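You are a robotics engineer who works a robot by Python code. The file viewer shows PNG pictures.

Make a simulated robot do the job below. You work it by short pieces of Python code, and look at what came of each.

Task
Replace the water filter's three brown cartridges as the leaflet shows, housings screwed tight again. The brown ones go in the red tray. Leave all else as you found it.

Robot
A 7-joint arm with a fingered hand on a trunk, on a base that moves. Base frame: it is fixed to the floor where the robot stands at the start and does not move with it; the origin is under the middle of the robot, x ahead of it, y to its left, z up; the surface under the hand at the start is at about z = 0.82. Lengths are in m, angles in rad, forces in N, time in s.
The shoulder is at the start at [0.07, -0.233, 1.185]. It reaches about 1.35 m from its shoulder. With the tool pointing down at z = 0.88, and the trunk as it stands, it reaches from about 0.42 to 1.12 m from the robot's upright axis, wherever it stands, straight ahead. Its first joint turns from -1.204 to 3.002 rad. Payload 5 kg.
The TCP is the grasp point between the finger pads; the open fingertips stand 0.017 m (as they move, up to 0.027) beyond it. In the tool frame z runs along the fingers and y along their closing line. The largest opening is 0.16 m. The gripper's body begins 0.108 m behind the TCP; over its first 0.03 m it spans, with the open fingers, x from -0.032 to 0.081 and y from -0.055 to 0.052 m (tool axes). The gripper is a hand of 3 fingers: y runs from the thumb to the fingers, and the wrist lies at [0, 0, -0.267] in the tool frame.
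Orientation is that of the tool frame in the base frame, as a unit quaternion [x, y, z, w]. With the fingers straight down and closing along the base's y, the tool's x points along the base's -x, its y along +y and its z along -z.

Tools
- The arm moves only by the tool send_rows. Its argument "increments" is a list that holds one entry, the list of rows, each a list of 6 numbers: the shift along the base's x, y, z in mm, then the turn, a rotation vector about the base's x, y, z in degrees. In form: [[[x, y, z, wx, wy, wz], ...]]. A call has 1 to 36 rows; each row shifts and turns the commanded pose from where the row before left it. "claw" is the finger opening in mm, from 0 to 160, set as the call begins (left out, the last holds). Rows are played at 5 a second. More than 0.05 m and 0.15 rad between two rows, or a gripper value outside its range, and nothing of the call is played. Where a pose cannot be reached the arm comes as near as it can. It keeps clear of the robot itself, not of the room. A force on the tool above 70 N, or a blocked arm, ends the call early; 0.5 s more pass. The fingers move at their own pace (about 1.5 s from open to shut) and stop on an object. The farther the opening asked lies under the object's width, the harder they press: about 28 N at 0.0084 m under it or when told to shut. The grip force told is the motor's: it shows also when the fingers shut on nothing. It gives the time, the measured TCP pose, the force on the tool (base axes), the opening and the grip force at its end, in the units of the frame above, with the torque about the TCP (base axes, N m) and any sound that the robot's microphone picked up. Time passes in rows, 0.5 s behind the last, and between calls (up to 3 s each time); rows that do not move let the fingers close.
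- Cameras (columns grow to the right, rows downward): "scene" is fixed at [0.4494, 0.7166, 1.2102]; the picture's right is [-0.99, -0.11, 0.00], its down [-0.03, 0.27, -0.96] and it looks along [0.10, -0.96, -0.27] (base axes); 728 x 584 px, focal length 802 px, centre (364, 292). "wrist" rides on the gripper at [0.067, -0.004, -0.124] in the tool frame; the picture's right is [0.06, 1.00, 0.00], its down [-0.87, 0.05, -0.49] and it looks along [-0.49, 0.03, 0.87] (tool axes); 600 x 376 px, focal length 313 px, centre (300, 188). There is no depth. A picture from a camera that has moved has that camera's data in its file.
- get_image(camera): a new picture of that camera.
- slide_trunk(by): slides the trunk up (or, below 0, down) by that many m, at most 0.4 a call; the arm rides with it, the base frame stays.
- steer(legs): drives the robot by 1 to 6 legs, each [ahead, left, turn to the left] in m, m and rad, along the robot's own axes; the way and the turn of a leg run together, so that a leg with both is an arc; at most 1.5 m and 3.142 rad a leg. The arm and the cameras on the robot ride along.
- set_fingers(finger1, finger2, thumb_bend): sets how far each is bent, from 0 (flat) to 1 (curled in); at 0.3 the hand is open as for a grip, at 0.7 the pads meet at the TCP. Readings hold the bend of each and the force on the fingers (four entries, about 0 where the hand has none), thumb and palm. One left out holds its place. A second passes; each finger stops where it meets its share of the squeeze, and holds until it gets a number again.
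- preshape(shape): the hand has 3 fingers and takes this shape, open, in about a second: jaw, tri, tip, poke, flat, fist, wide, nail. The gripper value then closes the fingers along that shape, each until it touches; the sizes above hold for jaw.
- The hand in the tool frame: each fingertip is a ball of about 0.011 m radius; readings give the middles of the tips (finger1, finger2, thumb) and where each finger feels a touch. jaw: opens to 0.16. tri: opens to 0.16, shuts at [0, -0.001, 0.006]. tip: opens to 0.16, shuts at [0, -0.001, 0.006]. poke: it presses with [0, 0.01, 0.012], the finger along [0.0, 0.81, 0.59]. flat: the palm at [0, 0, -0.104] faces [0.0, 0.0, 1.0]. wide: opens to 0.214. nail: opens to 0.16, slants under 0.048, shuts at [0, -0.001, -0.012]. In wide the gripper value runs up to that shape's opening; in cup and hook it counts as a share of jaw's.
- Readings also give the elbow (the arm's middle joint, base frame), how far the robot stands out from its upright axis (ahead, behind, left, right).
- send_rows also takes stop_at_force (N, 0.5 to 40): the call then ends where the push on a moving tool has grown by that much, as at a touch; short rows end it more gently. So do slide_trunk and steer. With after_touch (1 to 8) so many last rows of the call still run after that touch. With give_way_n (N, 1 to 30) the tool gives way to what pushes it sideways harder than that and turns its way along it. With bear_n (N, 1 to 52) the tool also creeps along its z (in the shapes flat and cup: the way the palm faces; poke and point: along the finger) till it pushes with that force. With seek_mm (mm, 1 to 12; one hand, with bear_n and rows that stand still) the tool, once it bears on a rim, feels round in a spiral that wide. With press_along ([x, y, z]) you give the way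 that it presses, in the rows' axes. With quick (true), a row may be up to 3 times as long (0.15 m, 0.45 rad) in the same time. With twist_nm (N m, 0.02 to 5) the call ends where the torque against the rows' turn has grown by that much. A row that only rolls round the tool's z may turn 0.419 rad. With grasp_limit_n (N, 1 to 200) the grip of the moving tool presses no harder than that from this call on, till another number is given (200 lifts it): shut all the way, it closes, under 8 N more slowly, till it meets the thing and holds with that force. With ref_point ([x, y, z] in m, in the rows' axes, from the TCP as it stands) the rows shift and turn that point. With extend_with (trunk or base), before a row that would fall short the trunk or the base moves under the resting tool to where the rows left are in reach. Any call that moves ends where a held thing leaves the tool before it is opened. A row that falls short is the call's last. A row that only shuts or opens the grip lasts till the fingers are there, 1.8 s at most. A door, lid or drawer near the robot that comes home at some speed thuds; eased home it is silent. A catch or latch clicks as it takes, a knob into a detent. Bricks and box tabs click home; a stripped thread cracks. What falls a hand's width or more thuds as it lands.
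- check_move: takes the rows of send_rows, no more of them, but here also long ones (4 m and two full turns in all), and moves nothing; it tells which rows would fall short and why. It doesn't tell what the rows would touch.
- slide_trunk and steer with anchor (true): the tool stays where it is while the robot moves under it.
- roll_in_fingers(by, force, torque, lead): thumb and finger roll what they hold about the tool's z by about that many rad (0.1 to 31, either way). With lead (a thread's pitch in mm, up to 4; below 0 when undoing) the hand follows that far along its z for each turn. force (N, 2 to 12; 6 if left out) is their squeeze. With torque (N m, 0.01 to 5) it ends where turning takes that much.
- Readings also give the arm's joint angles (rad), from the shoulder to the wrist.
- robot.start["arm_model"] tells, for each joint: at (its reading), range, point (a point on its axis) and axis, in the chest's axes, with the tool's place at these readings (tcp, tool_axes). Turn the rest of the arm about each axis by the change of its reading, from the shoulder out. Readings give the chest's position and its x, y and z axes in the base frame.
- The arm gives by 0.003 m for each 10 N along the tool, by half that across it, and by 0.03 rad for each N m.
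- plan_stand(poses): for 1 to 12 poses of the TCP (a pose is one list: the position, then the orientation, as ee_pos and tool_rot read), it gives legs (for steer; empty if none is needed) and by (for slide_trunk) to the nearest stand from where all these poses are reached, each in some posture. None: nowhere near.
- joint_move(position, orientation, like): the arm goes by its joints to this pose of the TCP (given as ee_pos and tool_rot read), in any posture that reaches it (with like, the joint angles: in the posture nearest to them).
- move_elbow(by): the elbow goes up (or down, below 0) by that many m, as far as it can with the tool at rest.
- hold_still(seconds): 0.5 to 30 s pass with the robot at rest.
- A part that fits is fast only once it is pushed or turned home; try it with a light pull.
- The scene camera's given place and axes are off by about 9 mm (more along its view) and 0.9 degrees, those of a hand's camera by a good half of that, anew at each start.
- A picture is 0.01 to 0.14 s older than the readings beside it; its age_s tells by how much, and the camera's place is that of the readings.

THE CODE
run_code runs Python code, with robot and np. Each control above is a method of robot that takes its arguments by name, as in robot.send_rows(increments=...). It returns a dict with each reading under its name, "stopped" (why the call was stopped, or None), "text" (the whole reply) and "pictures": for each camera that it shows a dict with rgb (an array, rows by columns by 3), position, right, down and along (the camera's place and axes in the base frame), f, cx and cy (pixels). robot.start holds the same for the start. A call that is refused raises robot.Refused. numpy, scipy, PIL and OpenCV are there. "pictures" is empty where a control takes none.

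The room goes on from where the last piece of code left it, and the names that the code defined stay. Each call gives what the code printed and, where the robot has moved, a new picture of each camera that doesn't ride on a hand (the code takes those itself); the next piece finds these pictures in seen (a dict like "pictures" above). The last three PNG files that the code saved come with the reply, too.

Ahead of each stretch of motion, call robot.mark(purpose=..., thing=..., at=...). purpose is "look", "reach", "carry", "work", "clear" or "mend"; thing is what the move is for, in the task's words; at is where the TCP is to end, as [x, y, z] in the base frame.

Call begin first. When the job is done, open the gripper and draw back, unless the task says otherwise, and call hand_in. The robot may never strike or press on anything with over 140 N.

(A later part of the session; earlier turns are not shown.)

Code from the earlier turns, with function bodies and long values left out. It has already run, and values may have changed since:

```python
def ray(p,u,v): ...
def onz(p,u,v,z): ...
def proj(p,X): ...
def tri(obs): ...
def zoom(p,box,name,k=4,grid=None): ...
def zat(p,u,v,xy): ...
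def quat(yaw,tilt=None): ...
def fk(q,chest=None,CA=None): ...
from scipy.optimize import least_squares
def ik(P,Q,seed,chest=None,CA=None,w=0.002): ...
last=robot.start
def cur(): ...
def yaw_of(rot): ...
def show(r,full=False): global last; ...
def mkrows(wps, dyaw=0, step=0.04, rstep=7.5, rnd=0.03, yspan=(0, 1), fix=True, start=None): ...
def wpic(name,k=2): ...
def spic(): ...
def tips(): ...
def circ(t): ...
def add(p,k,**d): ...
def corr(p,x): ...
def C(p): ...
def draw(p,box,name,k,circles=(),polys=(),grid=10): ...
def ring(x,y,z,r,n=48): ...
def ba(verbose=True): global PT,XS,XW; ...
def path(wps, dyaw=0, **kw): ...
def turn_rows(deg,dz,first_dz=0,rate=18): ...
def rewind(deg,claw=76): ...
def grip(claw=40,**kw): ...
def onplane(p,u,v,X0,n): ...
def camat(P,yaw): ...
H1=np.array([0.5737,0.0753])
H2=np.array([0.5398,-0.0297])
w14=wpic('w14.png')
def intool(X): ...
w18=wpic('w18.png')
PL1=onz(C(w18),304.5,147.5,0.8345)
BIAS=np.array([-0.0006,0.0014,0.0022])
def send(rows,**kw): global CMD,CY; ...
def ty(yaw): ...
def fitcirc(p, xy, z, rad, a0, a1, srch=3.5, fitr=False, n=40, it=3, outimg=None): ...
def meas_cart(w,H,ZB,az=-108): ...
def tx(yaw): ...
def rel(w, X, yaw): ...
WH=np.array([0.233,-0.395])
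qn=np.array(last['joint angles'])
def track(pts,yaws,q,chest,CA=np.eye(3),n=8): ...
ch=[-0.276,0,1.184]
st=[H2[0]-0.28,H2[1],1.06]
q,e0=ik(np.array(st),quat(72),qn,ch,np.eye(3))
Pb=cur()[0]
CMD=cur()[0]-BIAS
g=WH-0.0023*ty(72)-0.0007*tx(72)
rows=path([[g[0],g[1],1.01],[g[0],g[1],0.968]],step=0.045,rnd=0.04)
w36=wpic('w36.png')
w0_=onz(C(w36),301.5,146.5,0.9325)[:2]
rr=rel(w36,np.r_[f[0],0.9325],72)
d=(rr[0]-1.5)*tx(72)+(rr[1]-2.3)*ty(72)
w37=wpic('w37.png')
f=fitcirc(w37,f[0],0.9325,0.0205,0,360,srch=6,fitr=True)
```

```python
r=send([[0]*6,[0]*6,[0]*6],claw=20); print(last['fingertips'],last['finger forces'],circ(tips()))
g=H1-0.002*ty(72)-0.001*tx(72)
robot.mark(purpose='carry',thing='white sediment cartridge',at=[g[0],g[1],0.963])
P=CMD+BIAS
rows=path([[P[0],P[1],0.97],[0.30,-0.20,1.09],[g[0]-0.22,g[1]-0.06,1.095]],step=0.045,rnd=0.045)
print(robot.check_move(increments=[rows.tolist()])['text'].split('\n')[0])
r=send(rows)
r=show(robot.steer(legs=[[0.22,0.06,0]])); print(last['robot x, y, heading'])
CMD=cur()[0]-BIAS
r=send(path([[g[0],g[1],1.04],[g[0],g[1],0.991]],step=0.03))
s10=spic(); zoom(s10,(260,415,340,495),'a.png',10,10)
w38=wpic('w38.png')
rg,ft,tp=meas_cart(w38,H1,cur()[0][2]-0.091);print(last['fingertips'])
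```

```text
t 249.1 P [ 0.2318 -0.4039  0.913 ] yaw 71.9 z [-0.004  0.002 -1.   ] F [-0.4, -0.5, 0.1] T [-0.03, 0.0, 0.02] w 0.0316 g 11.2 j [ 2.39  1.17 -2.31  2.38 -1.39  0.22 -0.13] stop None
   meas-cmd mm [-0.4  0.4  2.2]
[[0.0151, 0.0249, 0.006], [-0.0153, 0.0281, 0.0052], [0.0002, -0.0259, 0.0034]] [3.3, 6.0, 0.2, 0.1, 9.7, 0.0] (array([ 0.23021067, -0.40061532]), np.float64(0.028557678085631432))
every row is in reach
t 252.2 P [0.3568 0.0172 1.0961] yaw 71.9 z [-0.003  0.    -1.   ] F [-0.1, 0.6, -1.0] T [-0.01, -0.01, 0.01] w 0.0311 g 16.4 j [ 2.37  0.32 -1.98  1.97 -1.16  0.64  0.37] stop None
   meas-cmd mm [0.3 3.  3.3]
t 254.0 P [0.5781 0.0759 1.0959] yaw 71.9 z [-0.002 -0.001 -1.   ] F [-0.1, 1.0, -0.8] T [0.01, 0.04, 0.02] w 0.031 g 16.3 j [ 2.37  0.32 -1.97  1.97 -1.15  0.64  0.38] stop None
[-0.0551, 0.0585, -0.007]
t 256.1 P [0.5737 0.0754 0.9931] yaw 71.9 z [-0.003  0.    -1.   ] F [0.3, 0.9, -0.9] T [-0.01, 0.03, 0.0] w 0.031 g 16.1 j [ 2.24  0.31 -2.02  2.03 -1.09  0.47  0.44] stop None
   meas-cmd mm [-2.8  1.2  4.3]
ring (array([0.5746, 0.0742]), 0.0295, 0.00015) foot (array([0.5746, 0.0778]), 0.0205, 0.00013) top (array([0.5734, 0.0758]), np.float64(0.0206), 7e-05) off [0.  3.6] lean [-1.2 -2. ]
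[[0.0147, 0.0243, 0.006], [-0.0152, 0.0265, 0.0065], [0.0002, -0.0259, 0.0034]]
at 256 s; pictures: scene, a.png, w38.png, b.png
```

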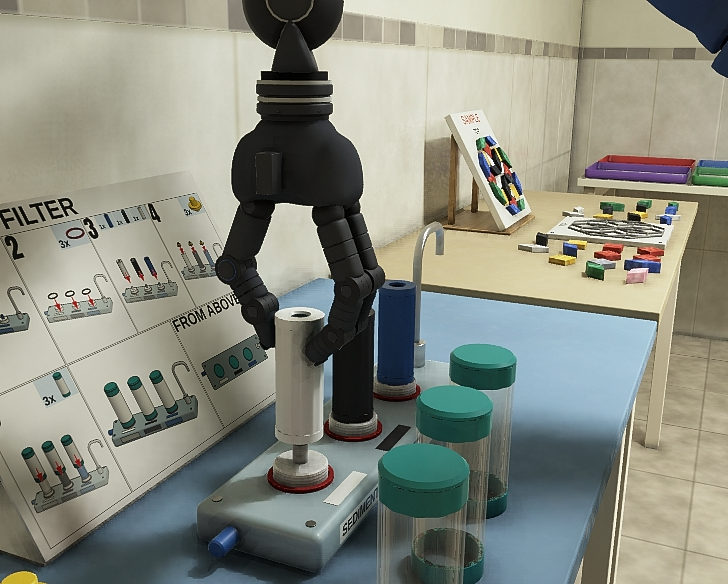

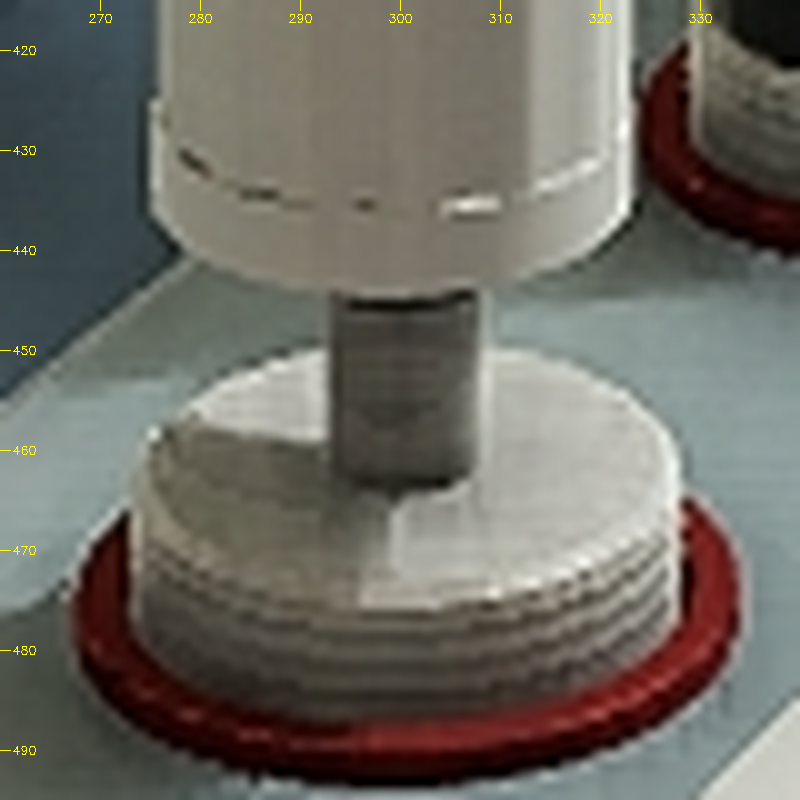

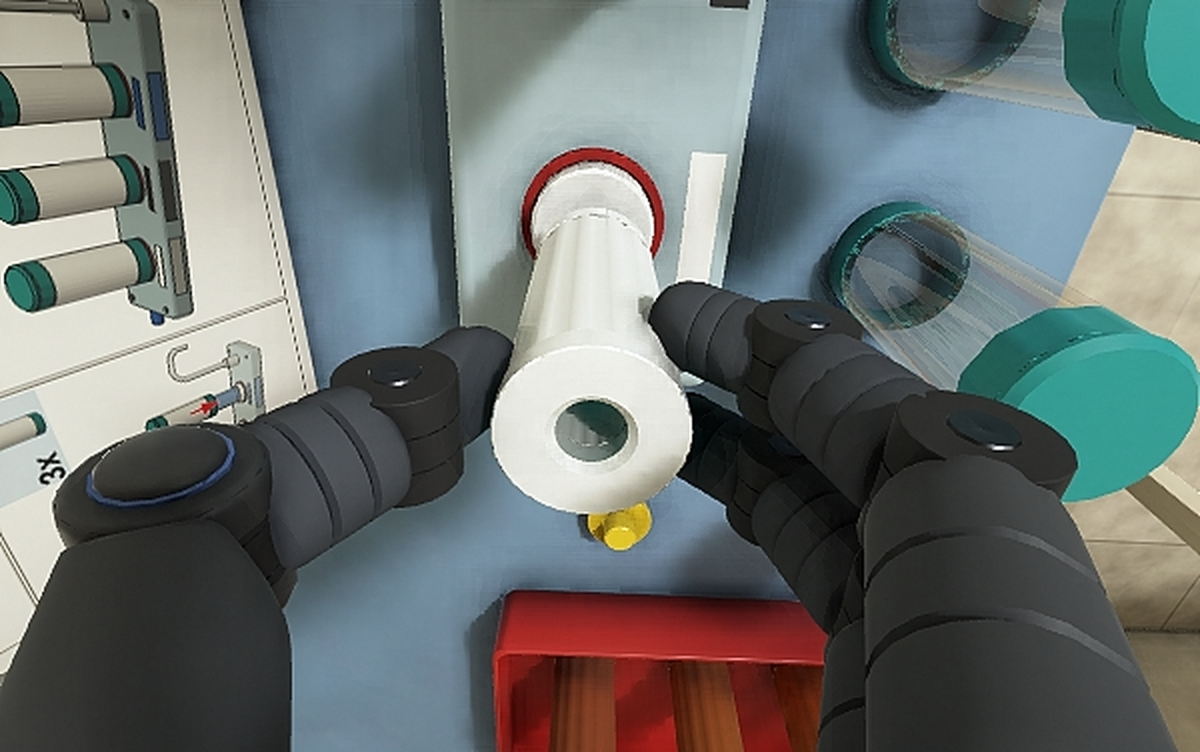

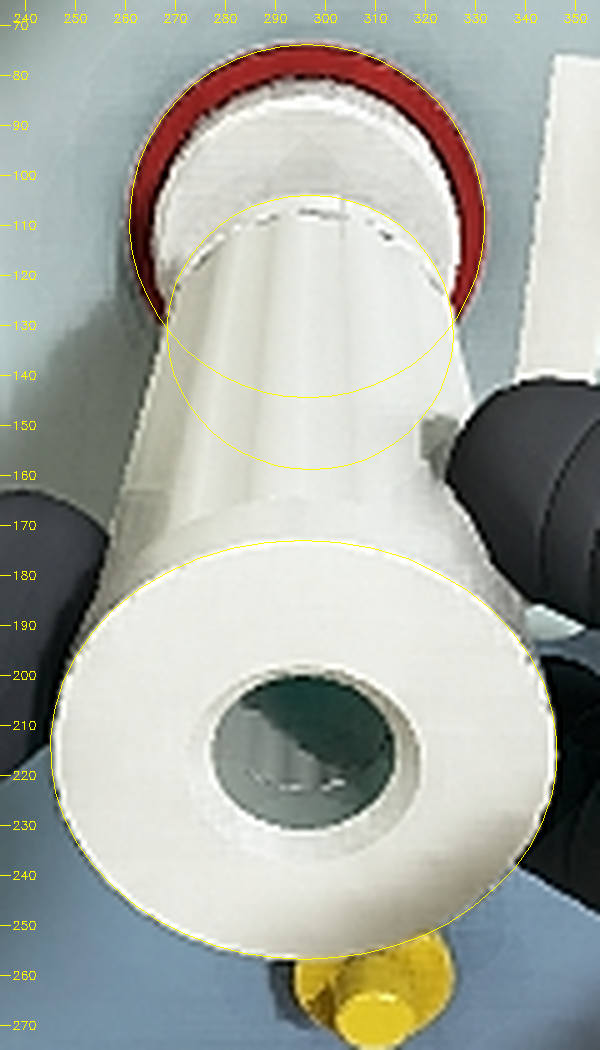

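```python
r=send([[-0.2,-3.2,-1,0,0,0],[0,0,-2,0,0,0]]+[[0,0,-4,0,0,0]]*8,stop_at_force=5)
s10=spic(); zoom(s10,(260,415,340,495),'a.png',10,10)
w39=wpic('w39.png')
```

```text
t 258.6 P [0.5737 0.072  0.9649] yaw 71.9 z [-0.003  0.    -1.   ] F [0.6, -0.5, 1.5] T [0.03, -0.01, 0.02] w 0.0313 g 16.0 j [ 2.2   0.31 -2.03  2.04 -1.08  0.42  0.44] stop stopped in row 10: the force on the tool changed by as much as was asked; the commanded pose now lies on the row's line, as far along as the tool got
at 259 s; pictures: scene, a.png, w39.png
```

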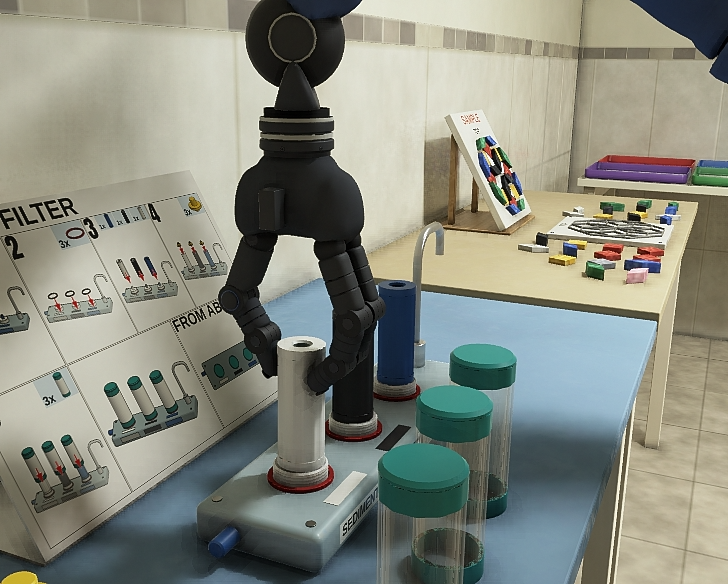

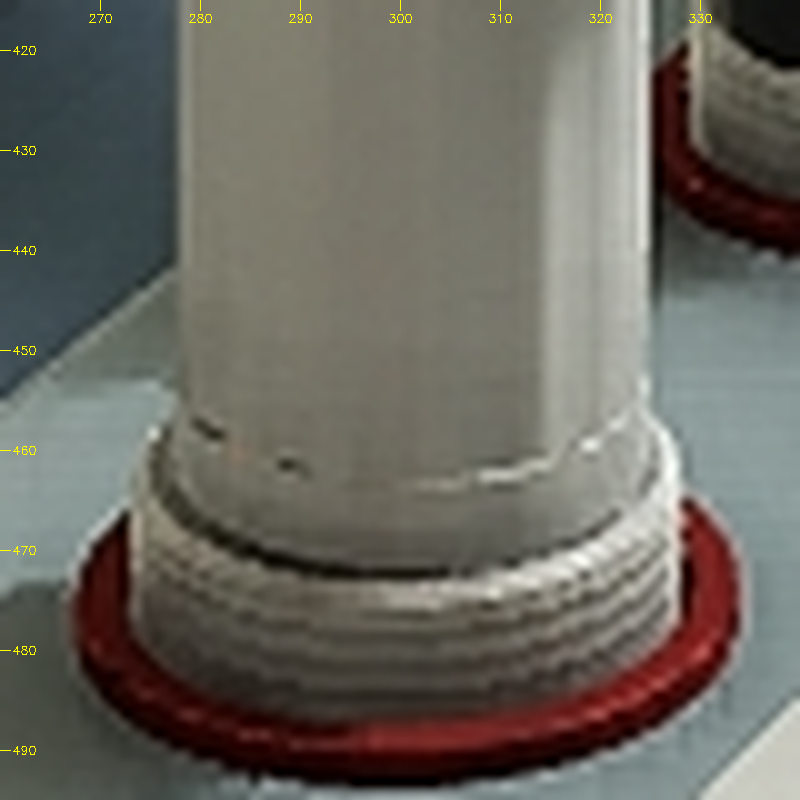

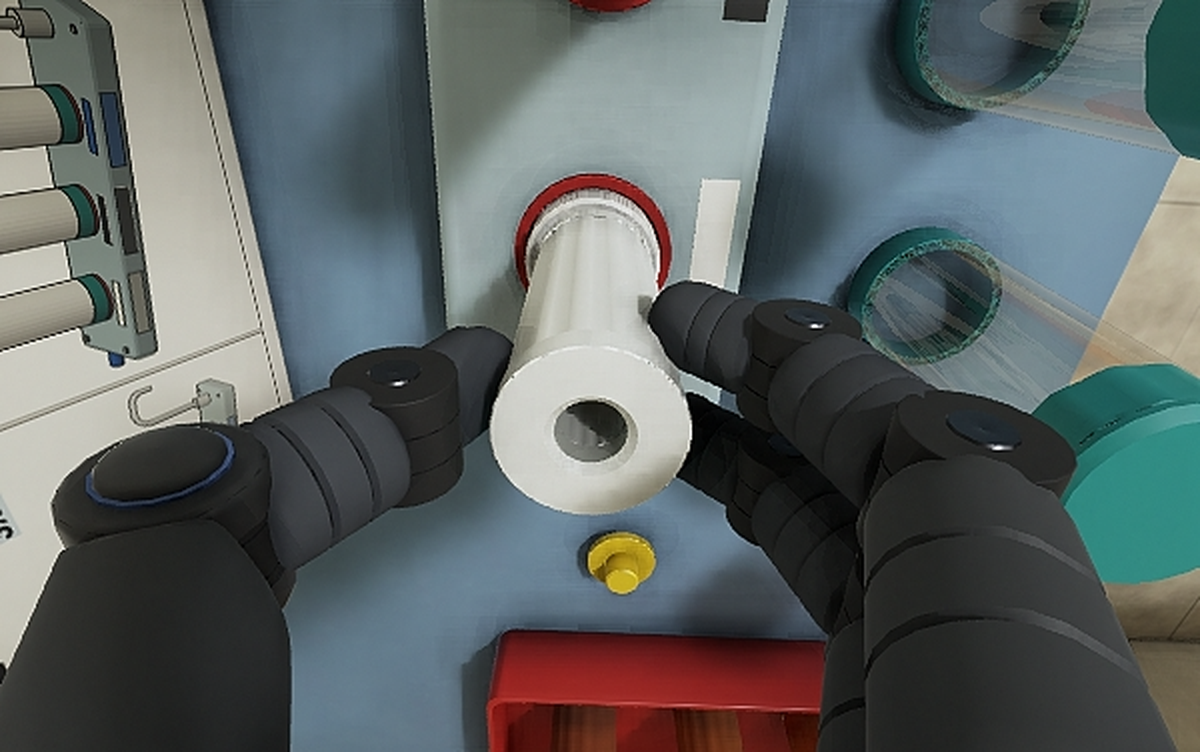

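```python
CMD=CMD+np.array([-0.0012,0,0.001])
robot.mark(purpose='clear',thing='white sediment cartridge',at=[0.574,0.072,1.015])
r=send([[0]*6,[0,0,14,0,0,0],[0,0,36,0,0,0]],claw=58)
g=PL1[:2]-0.002*ty(72)-0.0005*tx(72)
robot.mark(purpose='reach',thing='yellow plug',at=[g[0],g[1],0.854])
r=send(path([[0.585,0.13,1.02],[g[0],g[1],0.97],[g[0],g[1],0.876]],step=0.04,rnd=0.04),claw=34)
w40=wpic('w40.png')
def flange(w,xy,z,yaw=72,name='a.png'):
    az=yaw+180
    f=fitcirc(w,xy,z,0.019,az+55,az+305,srch=3,fitr=True,n=80)
    uv=proj(C(w),np.r_[f[0],z]).astype(int)
    draw(w,(uv[0]-60,uv[1]-55,uv[0]+60,uv[1]+55),name,7,[],[ring(*f[0],z,f[1])])
    return f,rel(w,np.r_[f[0],z],yaw)
print(flange(w14,onz(C(w14),291,173,0.9875)[:2],0.9875,name='a.png'))
print(flange(w18,PL1[:2],0.8345,name='b.png'))
print(flange(w40,PL1[:2],0.8345,name='b.png'))
```

```text
t 261.0 P [0.5729 0.0693 1.0147] yaw 71.9 z [-0.003  0.    -1.   ] F [-0.3, 0.7, 0.2] T [0.0, 0.0, -0.03] w 0.0578 g 0.0 j [ 2.26  0.33 -1.99  2.03 -1.12  0.5   0.42] stop None
   meas-cmd mm [-2.2 -1.7  1. ]
t 263.2 P [0.6087 0.2552 0.8742] yaw 71.9 z [-0.002 -0.001 -1.   ] F [-0.1, -0.8, 0.4] T [0.0, 0.03, 0.01] w 0.0327 g 0.1 j [ 2.04 -0.02 -2.03  1.74 -1.03  0.39  0.5 ] stop None
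   meas-cmd mm [-2.6 -0.   0.4]
((array([0.5738, 0.0735]), np.float64(0.0194), 0.00029), array([ 2.7, -1.1, 17.3]))
((array([0.6089, 0.2583]), np.float64(0.0187), 0.00023), array([-0.6,  6.2, 58.9]))
((array([0.6081, 0.2591]), np.float64(0.0188), 0.00025), array([-1.4,  1.7, 40.5]))
at 263 s; pictures: scene, w40.png, a.png, b.png
```

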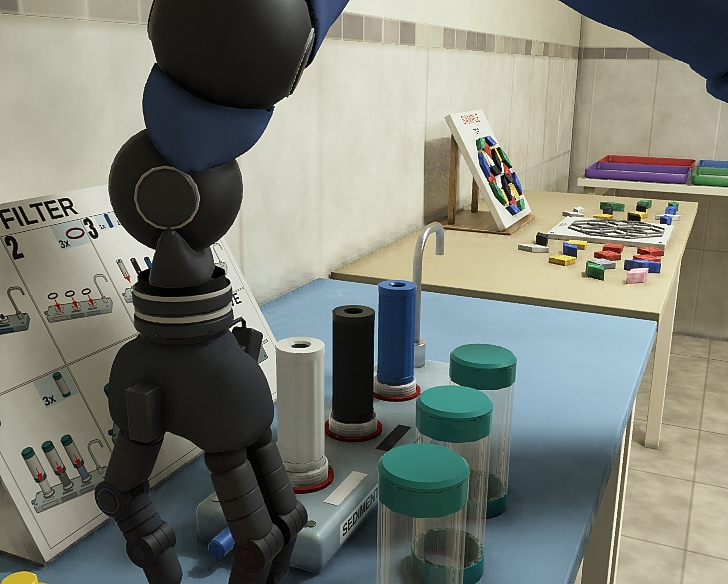

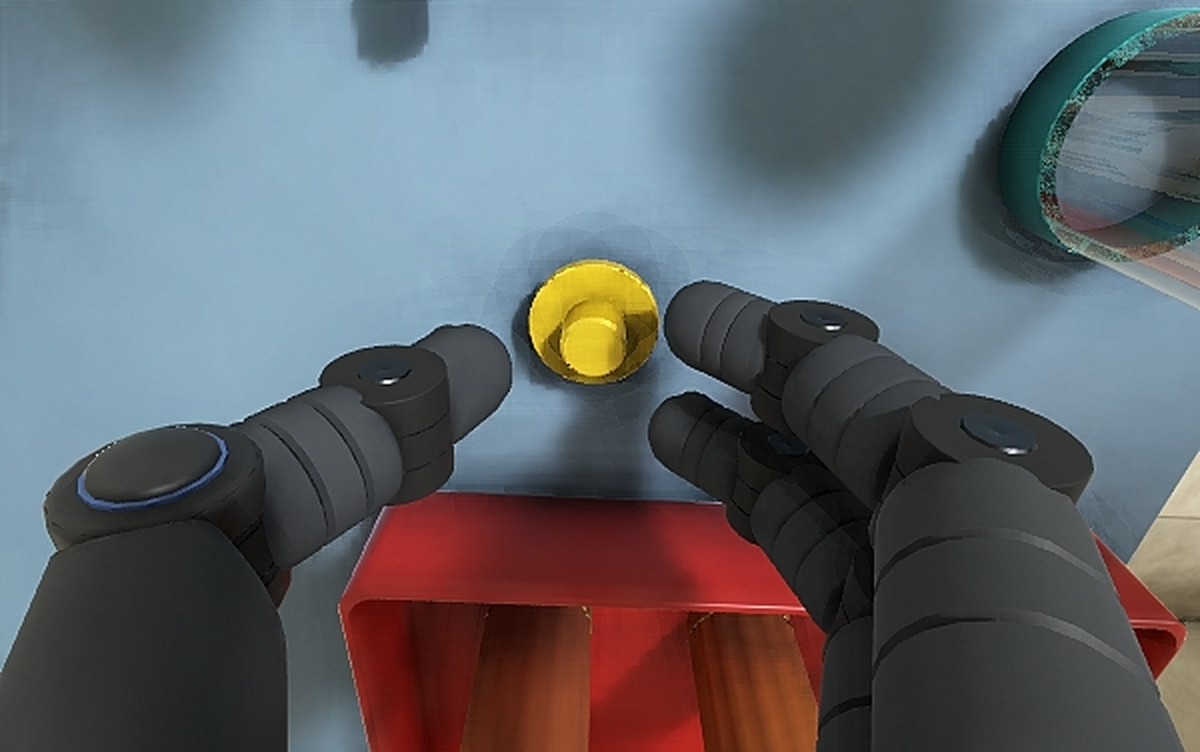

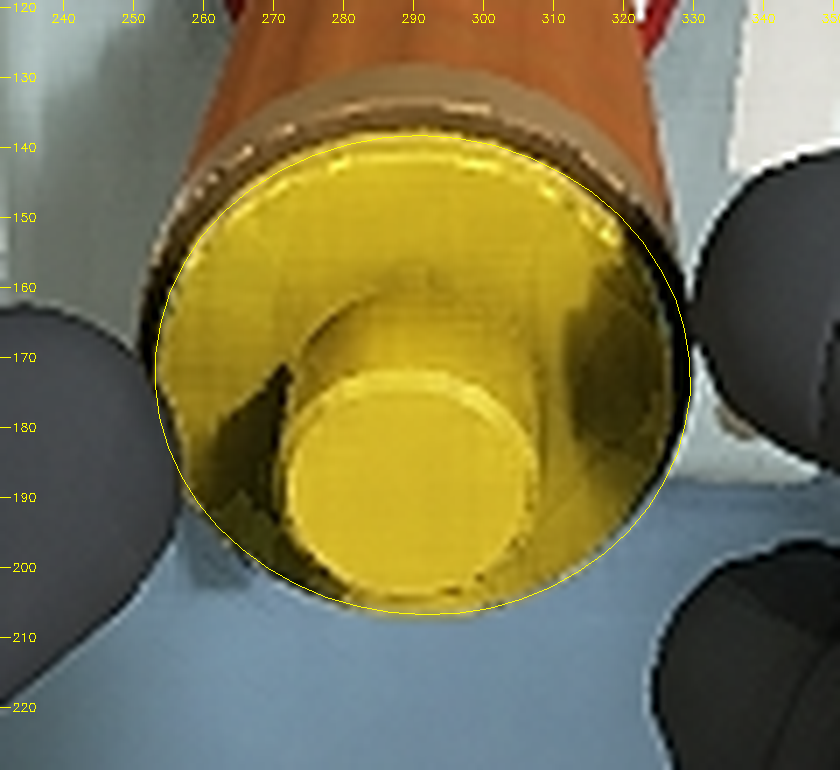

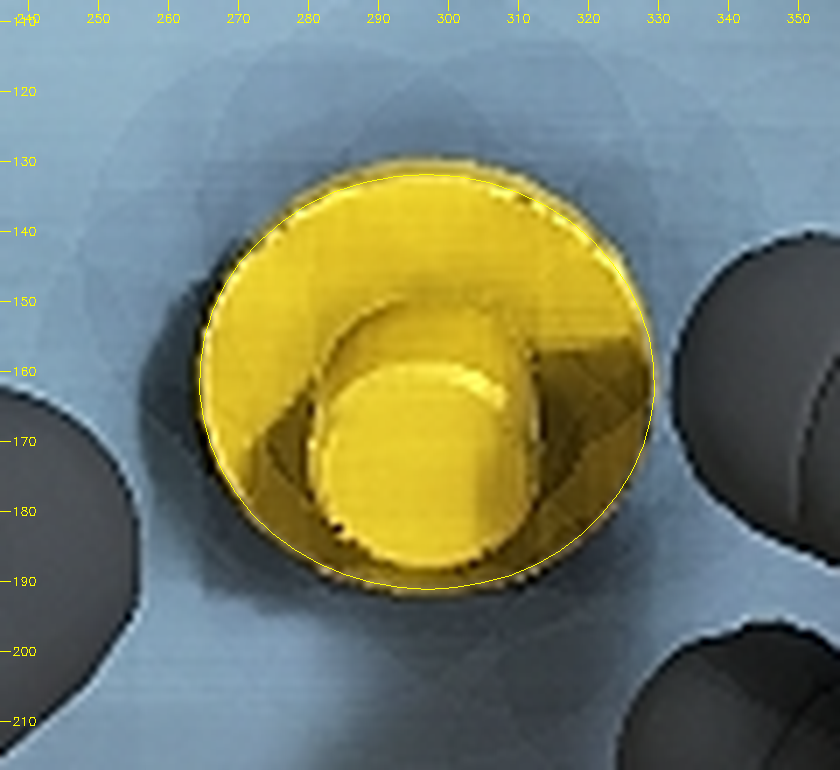

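```python
CMD=CMD+np.array([-0.0003,-0.0015,-0.001])
d=-1.9*tx(72)-0.5*ty(72)
r=send([[d[0],d[1],-13,0,0,0],[0,0,-8,0,0,0]])
w41=wpic('w41.png'); print(flange(w41,[0.6081,0.2591],0.8345,name='b.png'))
r=send([[0]*6]*5,claw=0,grasp_limit_n=13); print(r['text'])
w42=wpic('w42.png')
```

```text
t 264.5 P [0.6114 0.2566 0.8514] yaw 71.9 z [-0.003  0.    -1.   ] F [0.3, -0.3, 0.5] T [-0.01, -0.04, -0.01] w 0.0327 g 0.0 j [ 2.01 -0.03 -2.05  1.73 -1.02  0.36  0.49] stop None
   meas-cmd mm [-0.7  1.2 -0.4]
((array([0.6084, 0.2579]), np.float64(0.0189), 0.00015), array([ 0.6,  3.1, 18.8]))
t 266.5 P [0.6114 0.2566 0.8515] yaw 71.9 z [-0.003  0.    -1.   ] F [0.3, 0.1, -0.1] T [0.01, -0.01, 0.0] w 0.0049 g 13.6 j [ 2.01 -0.03 -2.05  1.73 -1.02  0.36  0.5 ] stop None
   meas-cmd mm [-0.7  1.2 -0.3]
time_s: 266.5
ee_pos: [0.6114, 0.2566, 0.8515]
tool_rot: [-0.587, 0.809, 0.001, -0.001]
wrist_force: [0.3, 0.1, -0.1]
mean force: [0.03, 0.03, 0.09]
wrist_torque: [0.01, -0.01, 0.0]
grip_width: 0.0049
gripper_force: 13.6
shape: jaw
bend: [0.69, 0.7, 0.68]
finger forces: [7.8, 4.6, 0.0, 0.0, 11.6, 0.0]
fingertips: [[0.0148, 0.0129, 0.0057], [-0.0151, 0.0097, 0.0068], [0.0009, -0.0153, 0.0044]]
touch: [[0.009, 0.008, 0.0074], [-0.0076, 0.006, 0.0061], [0.0015, -0.0068, 0.008]]
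joint angles: [2.011, -0.03, -2.046, 1.726, -1.025, 0.361, 0.496]
elbow: [0.5251, -0.1262, 1.4042]
joints allow a turn about the tool's z of: [2.618, -3.316]
trunk travel left (down, up): [-0.571, 0.369]
robot x, y, heading: [-0.055, 0.0586, -0.006]
stands out: [0.741, 0.28, 0.28, 0.312]
chest position: [-0.052, 0.0574, 1.1811]
chest axes: [[1.0, -0.0028, -0.0048], [0.0028, 1.0, 0.001], [0.0047, -0.001, 1.0]]
at 267 s; pictures: scene, w41.png, b.png, w42.png
```

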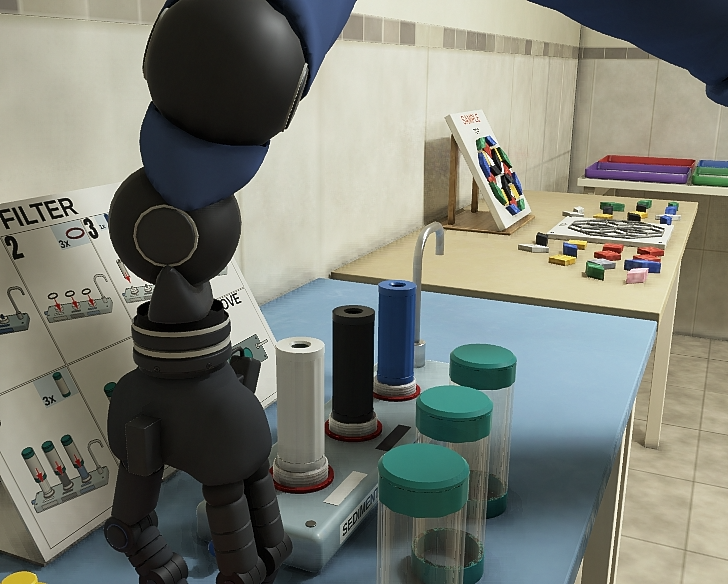

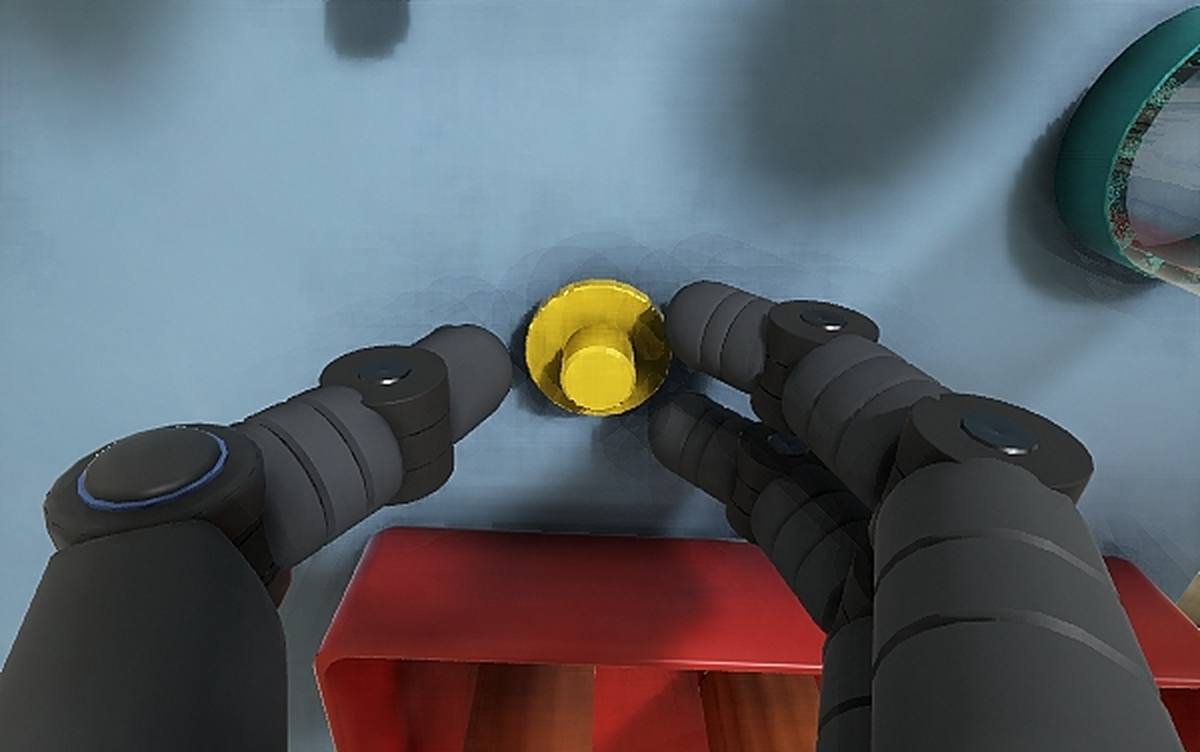

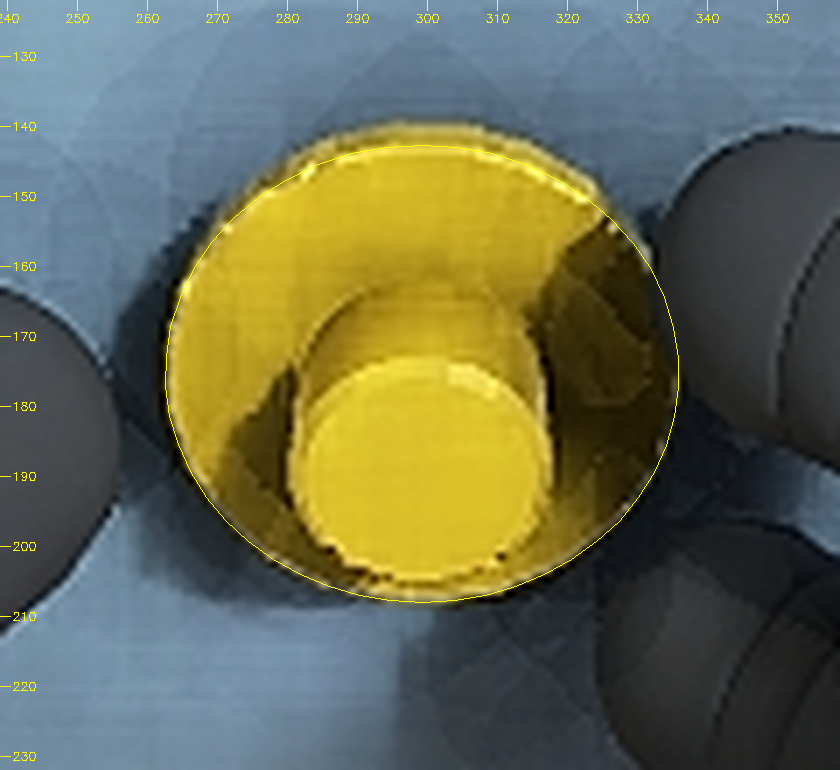

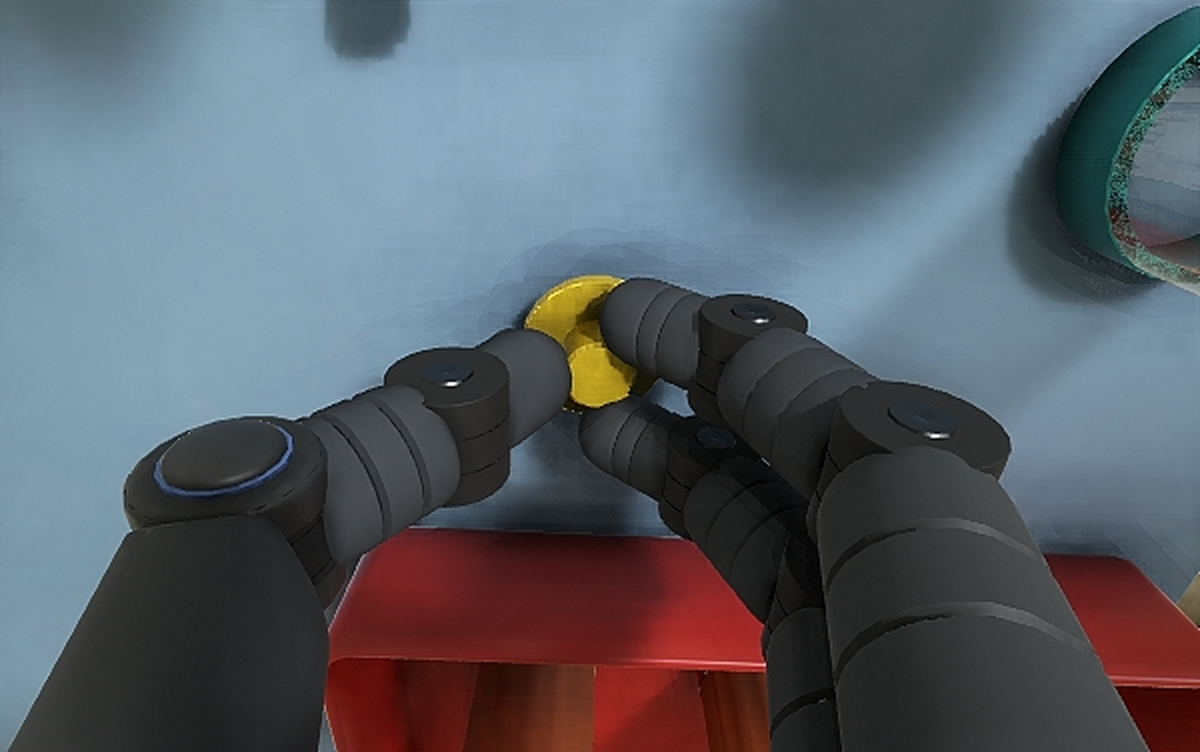

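```python
g=H1-0.0025*ty(72)-0.001*tx(72)
robot.mark(purpose='carry',thing='yellow plug',at=[g[0],g[1],1.006])
P=CMD+BIAS
r=send(path([[P[0],P[1],0.93],[0.598,0.17,1.035],[g[0],g[1],1.04],[g[0],g[1],1.023]],step=0.035,rnd=0.03))
s11=spic(); zoom(s11,(260,285,340,365),'a.png',10,10)
w43=wpic('w43.png')
def meas_plug(w,H,zf):
    f=fitcirc(w,onz(C(w),297,173,zf)[:2],zf,0.0187,252-75,252+25,srch=3,n=40)
    ct=fitcirc(w,H,0.9825,0.0205,252-70,252+40,srch=4,n=40)
    print('flange',f,'cart',ct,'off',(f[0]-ct[0])*1000)
    draw(w,(240,110,350,220),'b.png',7,[],[ring(*f[0],zf,0.0187),ring(*ct[0],0.9825,0.0205)])
    return f[0],ct[0]
meas_plug(w43,H1,cur()[0][2]-0.0225)
```

```text
t 269.3 P [0.5767 0.0752 1.0222] yaw 71.9 z [-0.003  0.    -1.   ] F [-0.3, -1.2, 0.1] T [0.02, 0.0, 0.0] w 0.0049 g 13.1 j [ 2.26  0.32 -2.    2.01 -1.12  0.51  0.42] stop None
   meas-cmd mm [-0.3  1.1  1.4]
flange (array([0.5752, 0.079 ]), 0.0187, 0.00037) cart (array([0.5738, 0.0752]), 0.0205, 0.00022) off [1.4 3.8]
at 269 s; pictures: scene, a.png, w43.png, b.png
```

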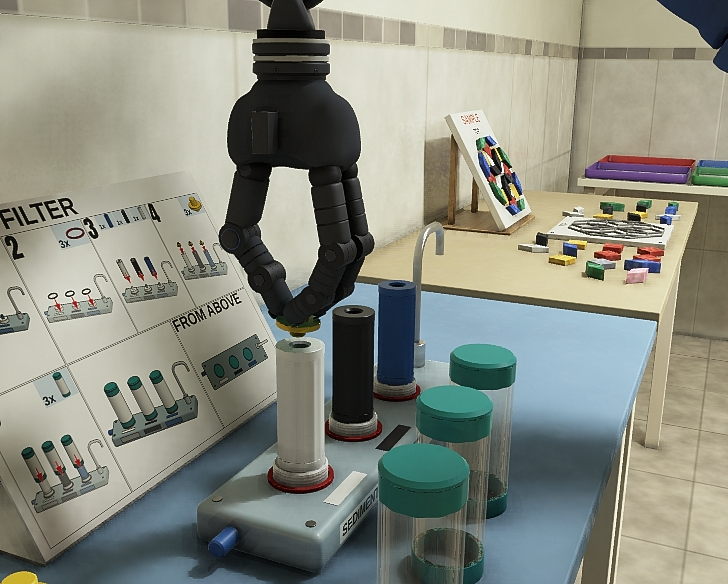

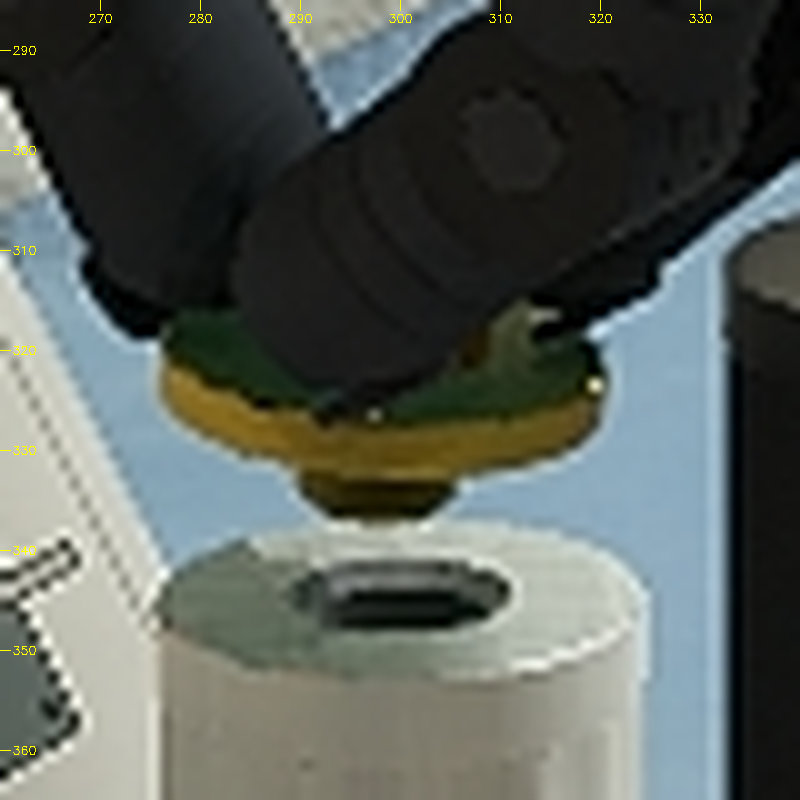

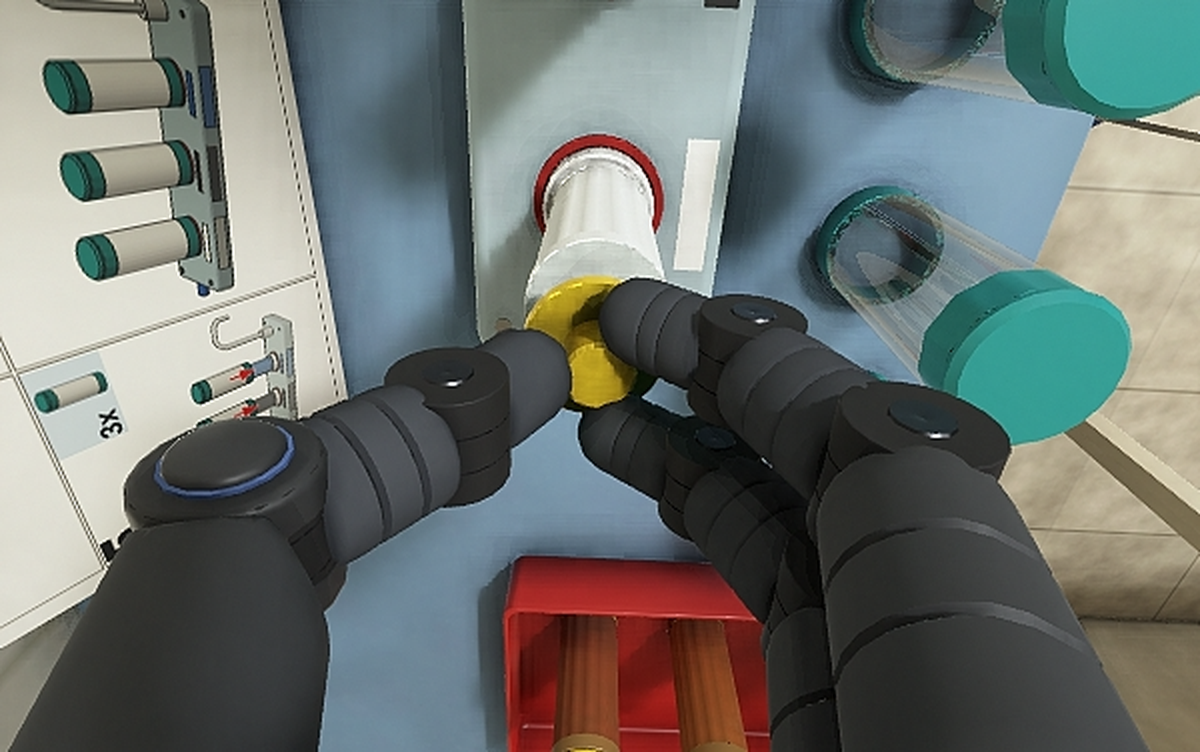

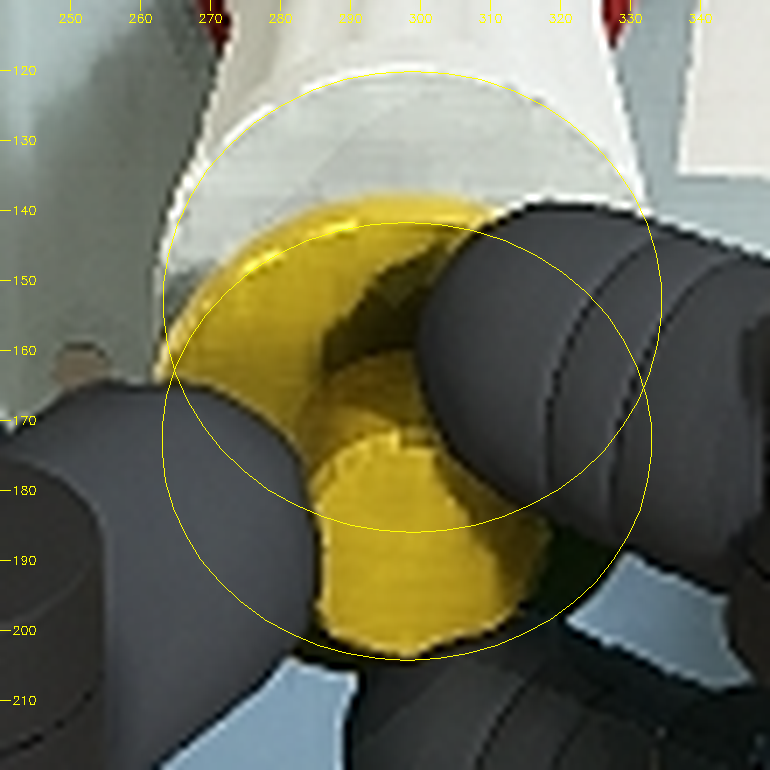

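```python
def tool_of(w):
    A=np.array([w['right'],w['down'],w['along']]).T
    Acam=np.array([[0.0624,0.998,0],[-0.87,0.054,-0.49],[-0.489,0.031,0.8717]]).T
    Rt=A@np.linalg.inv(Acam);return np.array(w['position'])-Rt@np.array([0.067,-0.004,-0.124]),Rt
def meas_plug(w,H,tz=0.0188):
    zf=tool_of(w)[0][2]-tz-0.0036   # lower edge of the flange is the outline on the near side
    c=C(w);img=w['rgb'].astype(float)
    yel=(img[...,0]+img[...,1])/2-img[...,2]
    pts=[]
    for u in range(270,309,2):
        col=yel[125:170,u];k=np.argmax(col>45)
        pts.append((u+.5,125+k+.5-(col[k]-45)/(col[k]-col[k-1])))
    W=np.array([onz(c,u,v,zf)[:2] for u,v in pts])
    s=least_squares(lambda x:np.linalg.norm(W-x,axis=1)-0.0188,onz(c,297,171,zf)[:2],loss='soft_l1',f_scale=0.0003)
    return s.x,zf
for w,H in [(w41,None),(w42,None),(w43,H1)]:
    x,zf=meas_plug(w,H);print(x,rel(w,np.r_[x,zf],72))
print(tool_of(w43)[0],rel(w43,[0.5738,0.0752,0.9825],72))
```

```text
[0.60788848 0.25775995] [ 0.9  3.5 22.4]
[0.60855766 0.25663791] [ 1.9  2.5 22.4]
[0.57435189 0.07603205] [ 2.1  2.3 22.4]
[0.57729803 0.07726538 1.02439487] [ 3.1  2.5 41.9]
at 269 s; pictures: none, as the robot has not moved
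```

```python
r=send([[-1.6,-0.8,-2,0,0,0]]+[[0,0,-3,0,0,0]]*7,stop_at_force=2.5)
s11=spic(); zoom(s11,(260,285,340,365),'a.png',10,10)
```

```text
t 271.3 P [0.5754 0.075  1.0061] yaw 71.9 z [-0.003  0.    -1.   ] F [0.1, -0.1, 1.0] T [0.02, 0.02, -0.01] w 0.0049 g 13.1 j [ 2.24  0.32 -2.    2.02 -1.11  0.48  0.43] stop stopped in row 8: the force on the tool changed by as much as was asked; the commanded pose now lies on the row's line, as far along as the tool got
at 271 s; pictures: scene, a.png
```

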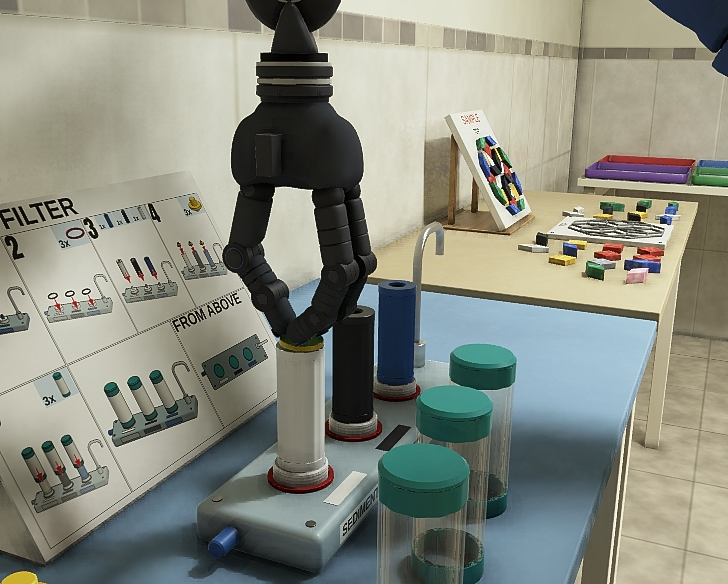

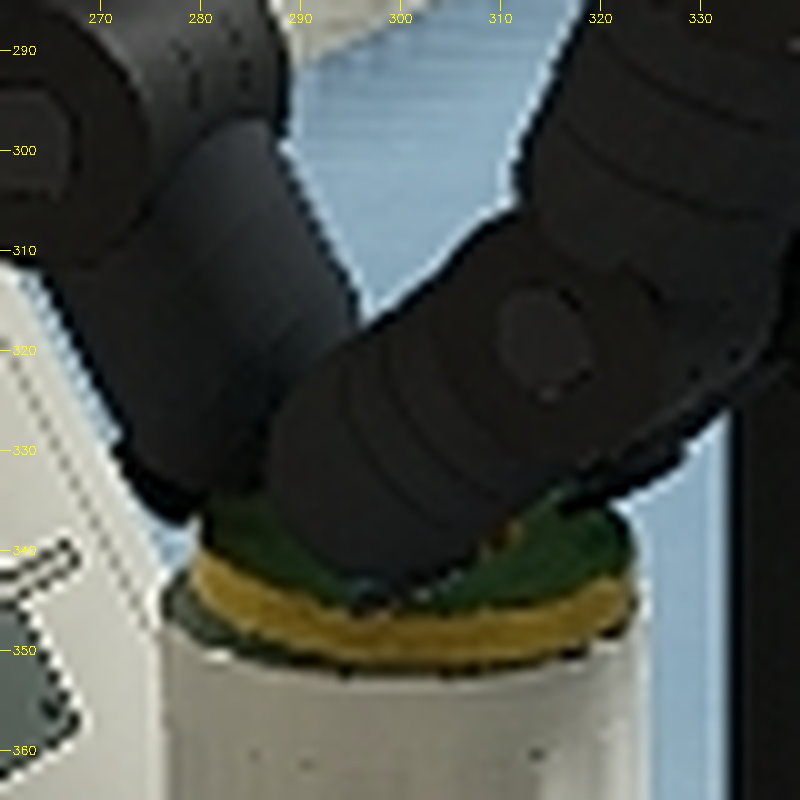

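```python
robot.mark(purpose='clear',thing='yellow plug',at=[0.575,0.075,1.035])
r=send([[0,0,1.5,0,0,0],[0,0,1,0,0,0],[0,0,3,0,0,0],[0,0,10,0,0,0],[0,0,15,0,0,0]],claw=22)
s11=spic(); zoom(s11,(260,285,340,365),'a.png',10,10)
PL2=np.array([0.6643,0.376]); ZF=0.9392
g=PL2-0.0025*ty(72)-0.001*tx(72)
robot.mark(purpose='reach',thing='yellow plug',at=[g[0],g[1],0.958])
r=send(path([[g[0],g[1],1.02],[g[0],g[1],0.98]],step=0.04,rnd=0.03),claw=34)
w44=wpic('w44.png')
def meas_plug2(w,zf,xy,name='b.png'):
    # yellow outline on the near side and the flanks -> centre and apparent radius
    c=C(w);img=w['rgb'].astype(float)
    uv=proj(c,np.r_[xy,zf]).astype(int)
    draw(w,(uv[0]-60,uv[1]-55,uv[0]+60,uv[1]+55),name,7,[],[ring(*xy,zf,0.0187),ring(*xy,zf+0.0137,0.009)])
    k=fitcirc(w,xy,zf+0.0137,0.009,0,360,srch=5,fitr=True)
    ct=fitcirc(w,k[0],zf-0.0045,0.0205,252+70,252+290,srch=2,fitr=True)
    print('knob',k,rel(w,np.r_[k[0],zf+0.0137],72),'cart',ct,rel(w,np.r_[ct[0],zf-0.0045],72))
    return k,ct
meas_plug2(w44,ZF,PL2)
```

```text
t 272.6 P [0.5727 0.0753 1.0372] yaw 71.8 z [-0.001  0.002 -1.   ] F [1.0, 0.6, 0.8] T [-0.04, -0.02, -0.01] w 0.0221 g 0.0 j [ 2.28  0.32 -1.98  2.01 -1.14  0.53  0.41] stop None
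   meas-cmd mm [-2.7  2.   2.8]
t 275.5 P [0.6663 0.3783 0.9805] yaw 71.8 z [-0.006  0.001 -1.   ] F [-0.1, -0.2, -0.3] T [-0.01, 0.01, 0.0] w 0.0335 g 0.0 j [ 2.12 -0.24 -2.01  1.35 -1.12  0.65  0.36] stop None
   meas-cmd mm [-1.3  3.5  2.7]
knob (array([0.665 , 0.3776]), np.float64(0.0084), 0.00035) [ 2.2  2.4 28. ] cart (array([0.6651, 0.3794]), np.float64(0.0196), 0.00017) [ 0.5  2.8 46.2]
at 276 s; pictures: scene, a.png, w44.png, b.png
```

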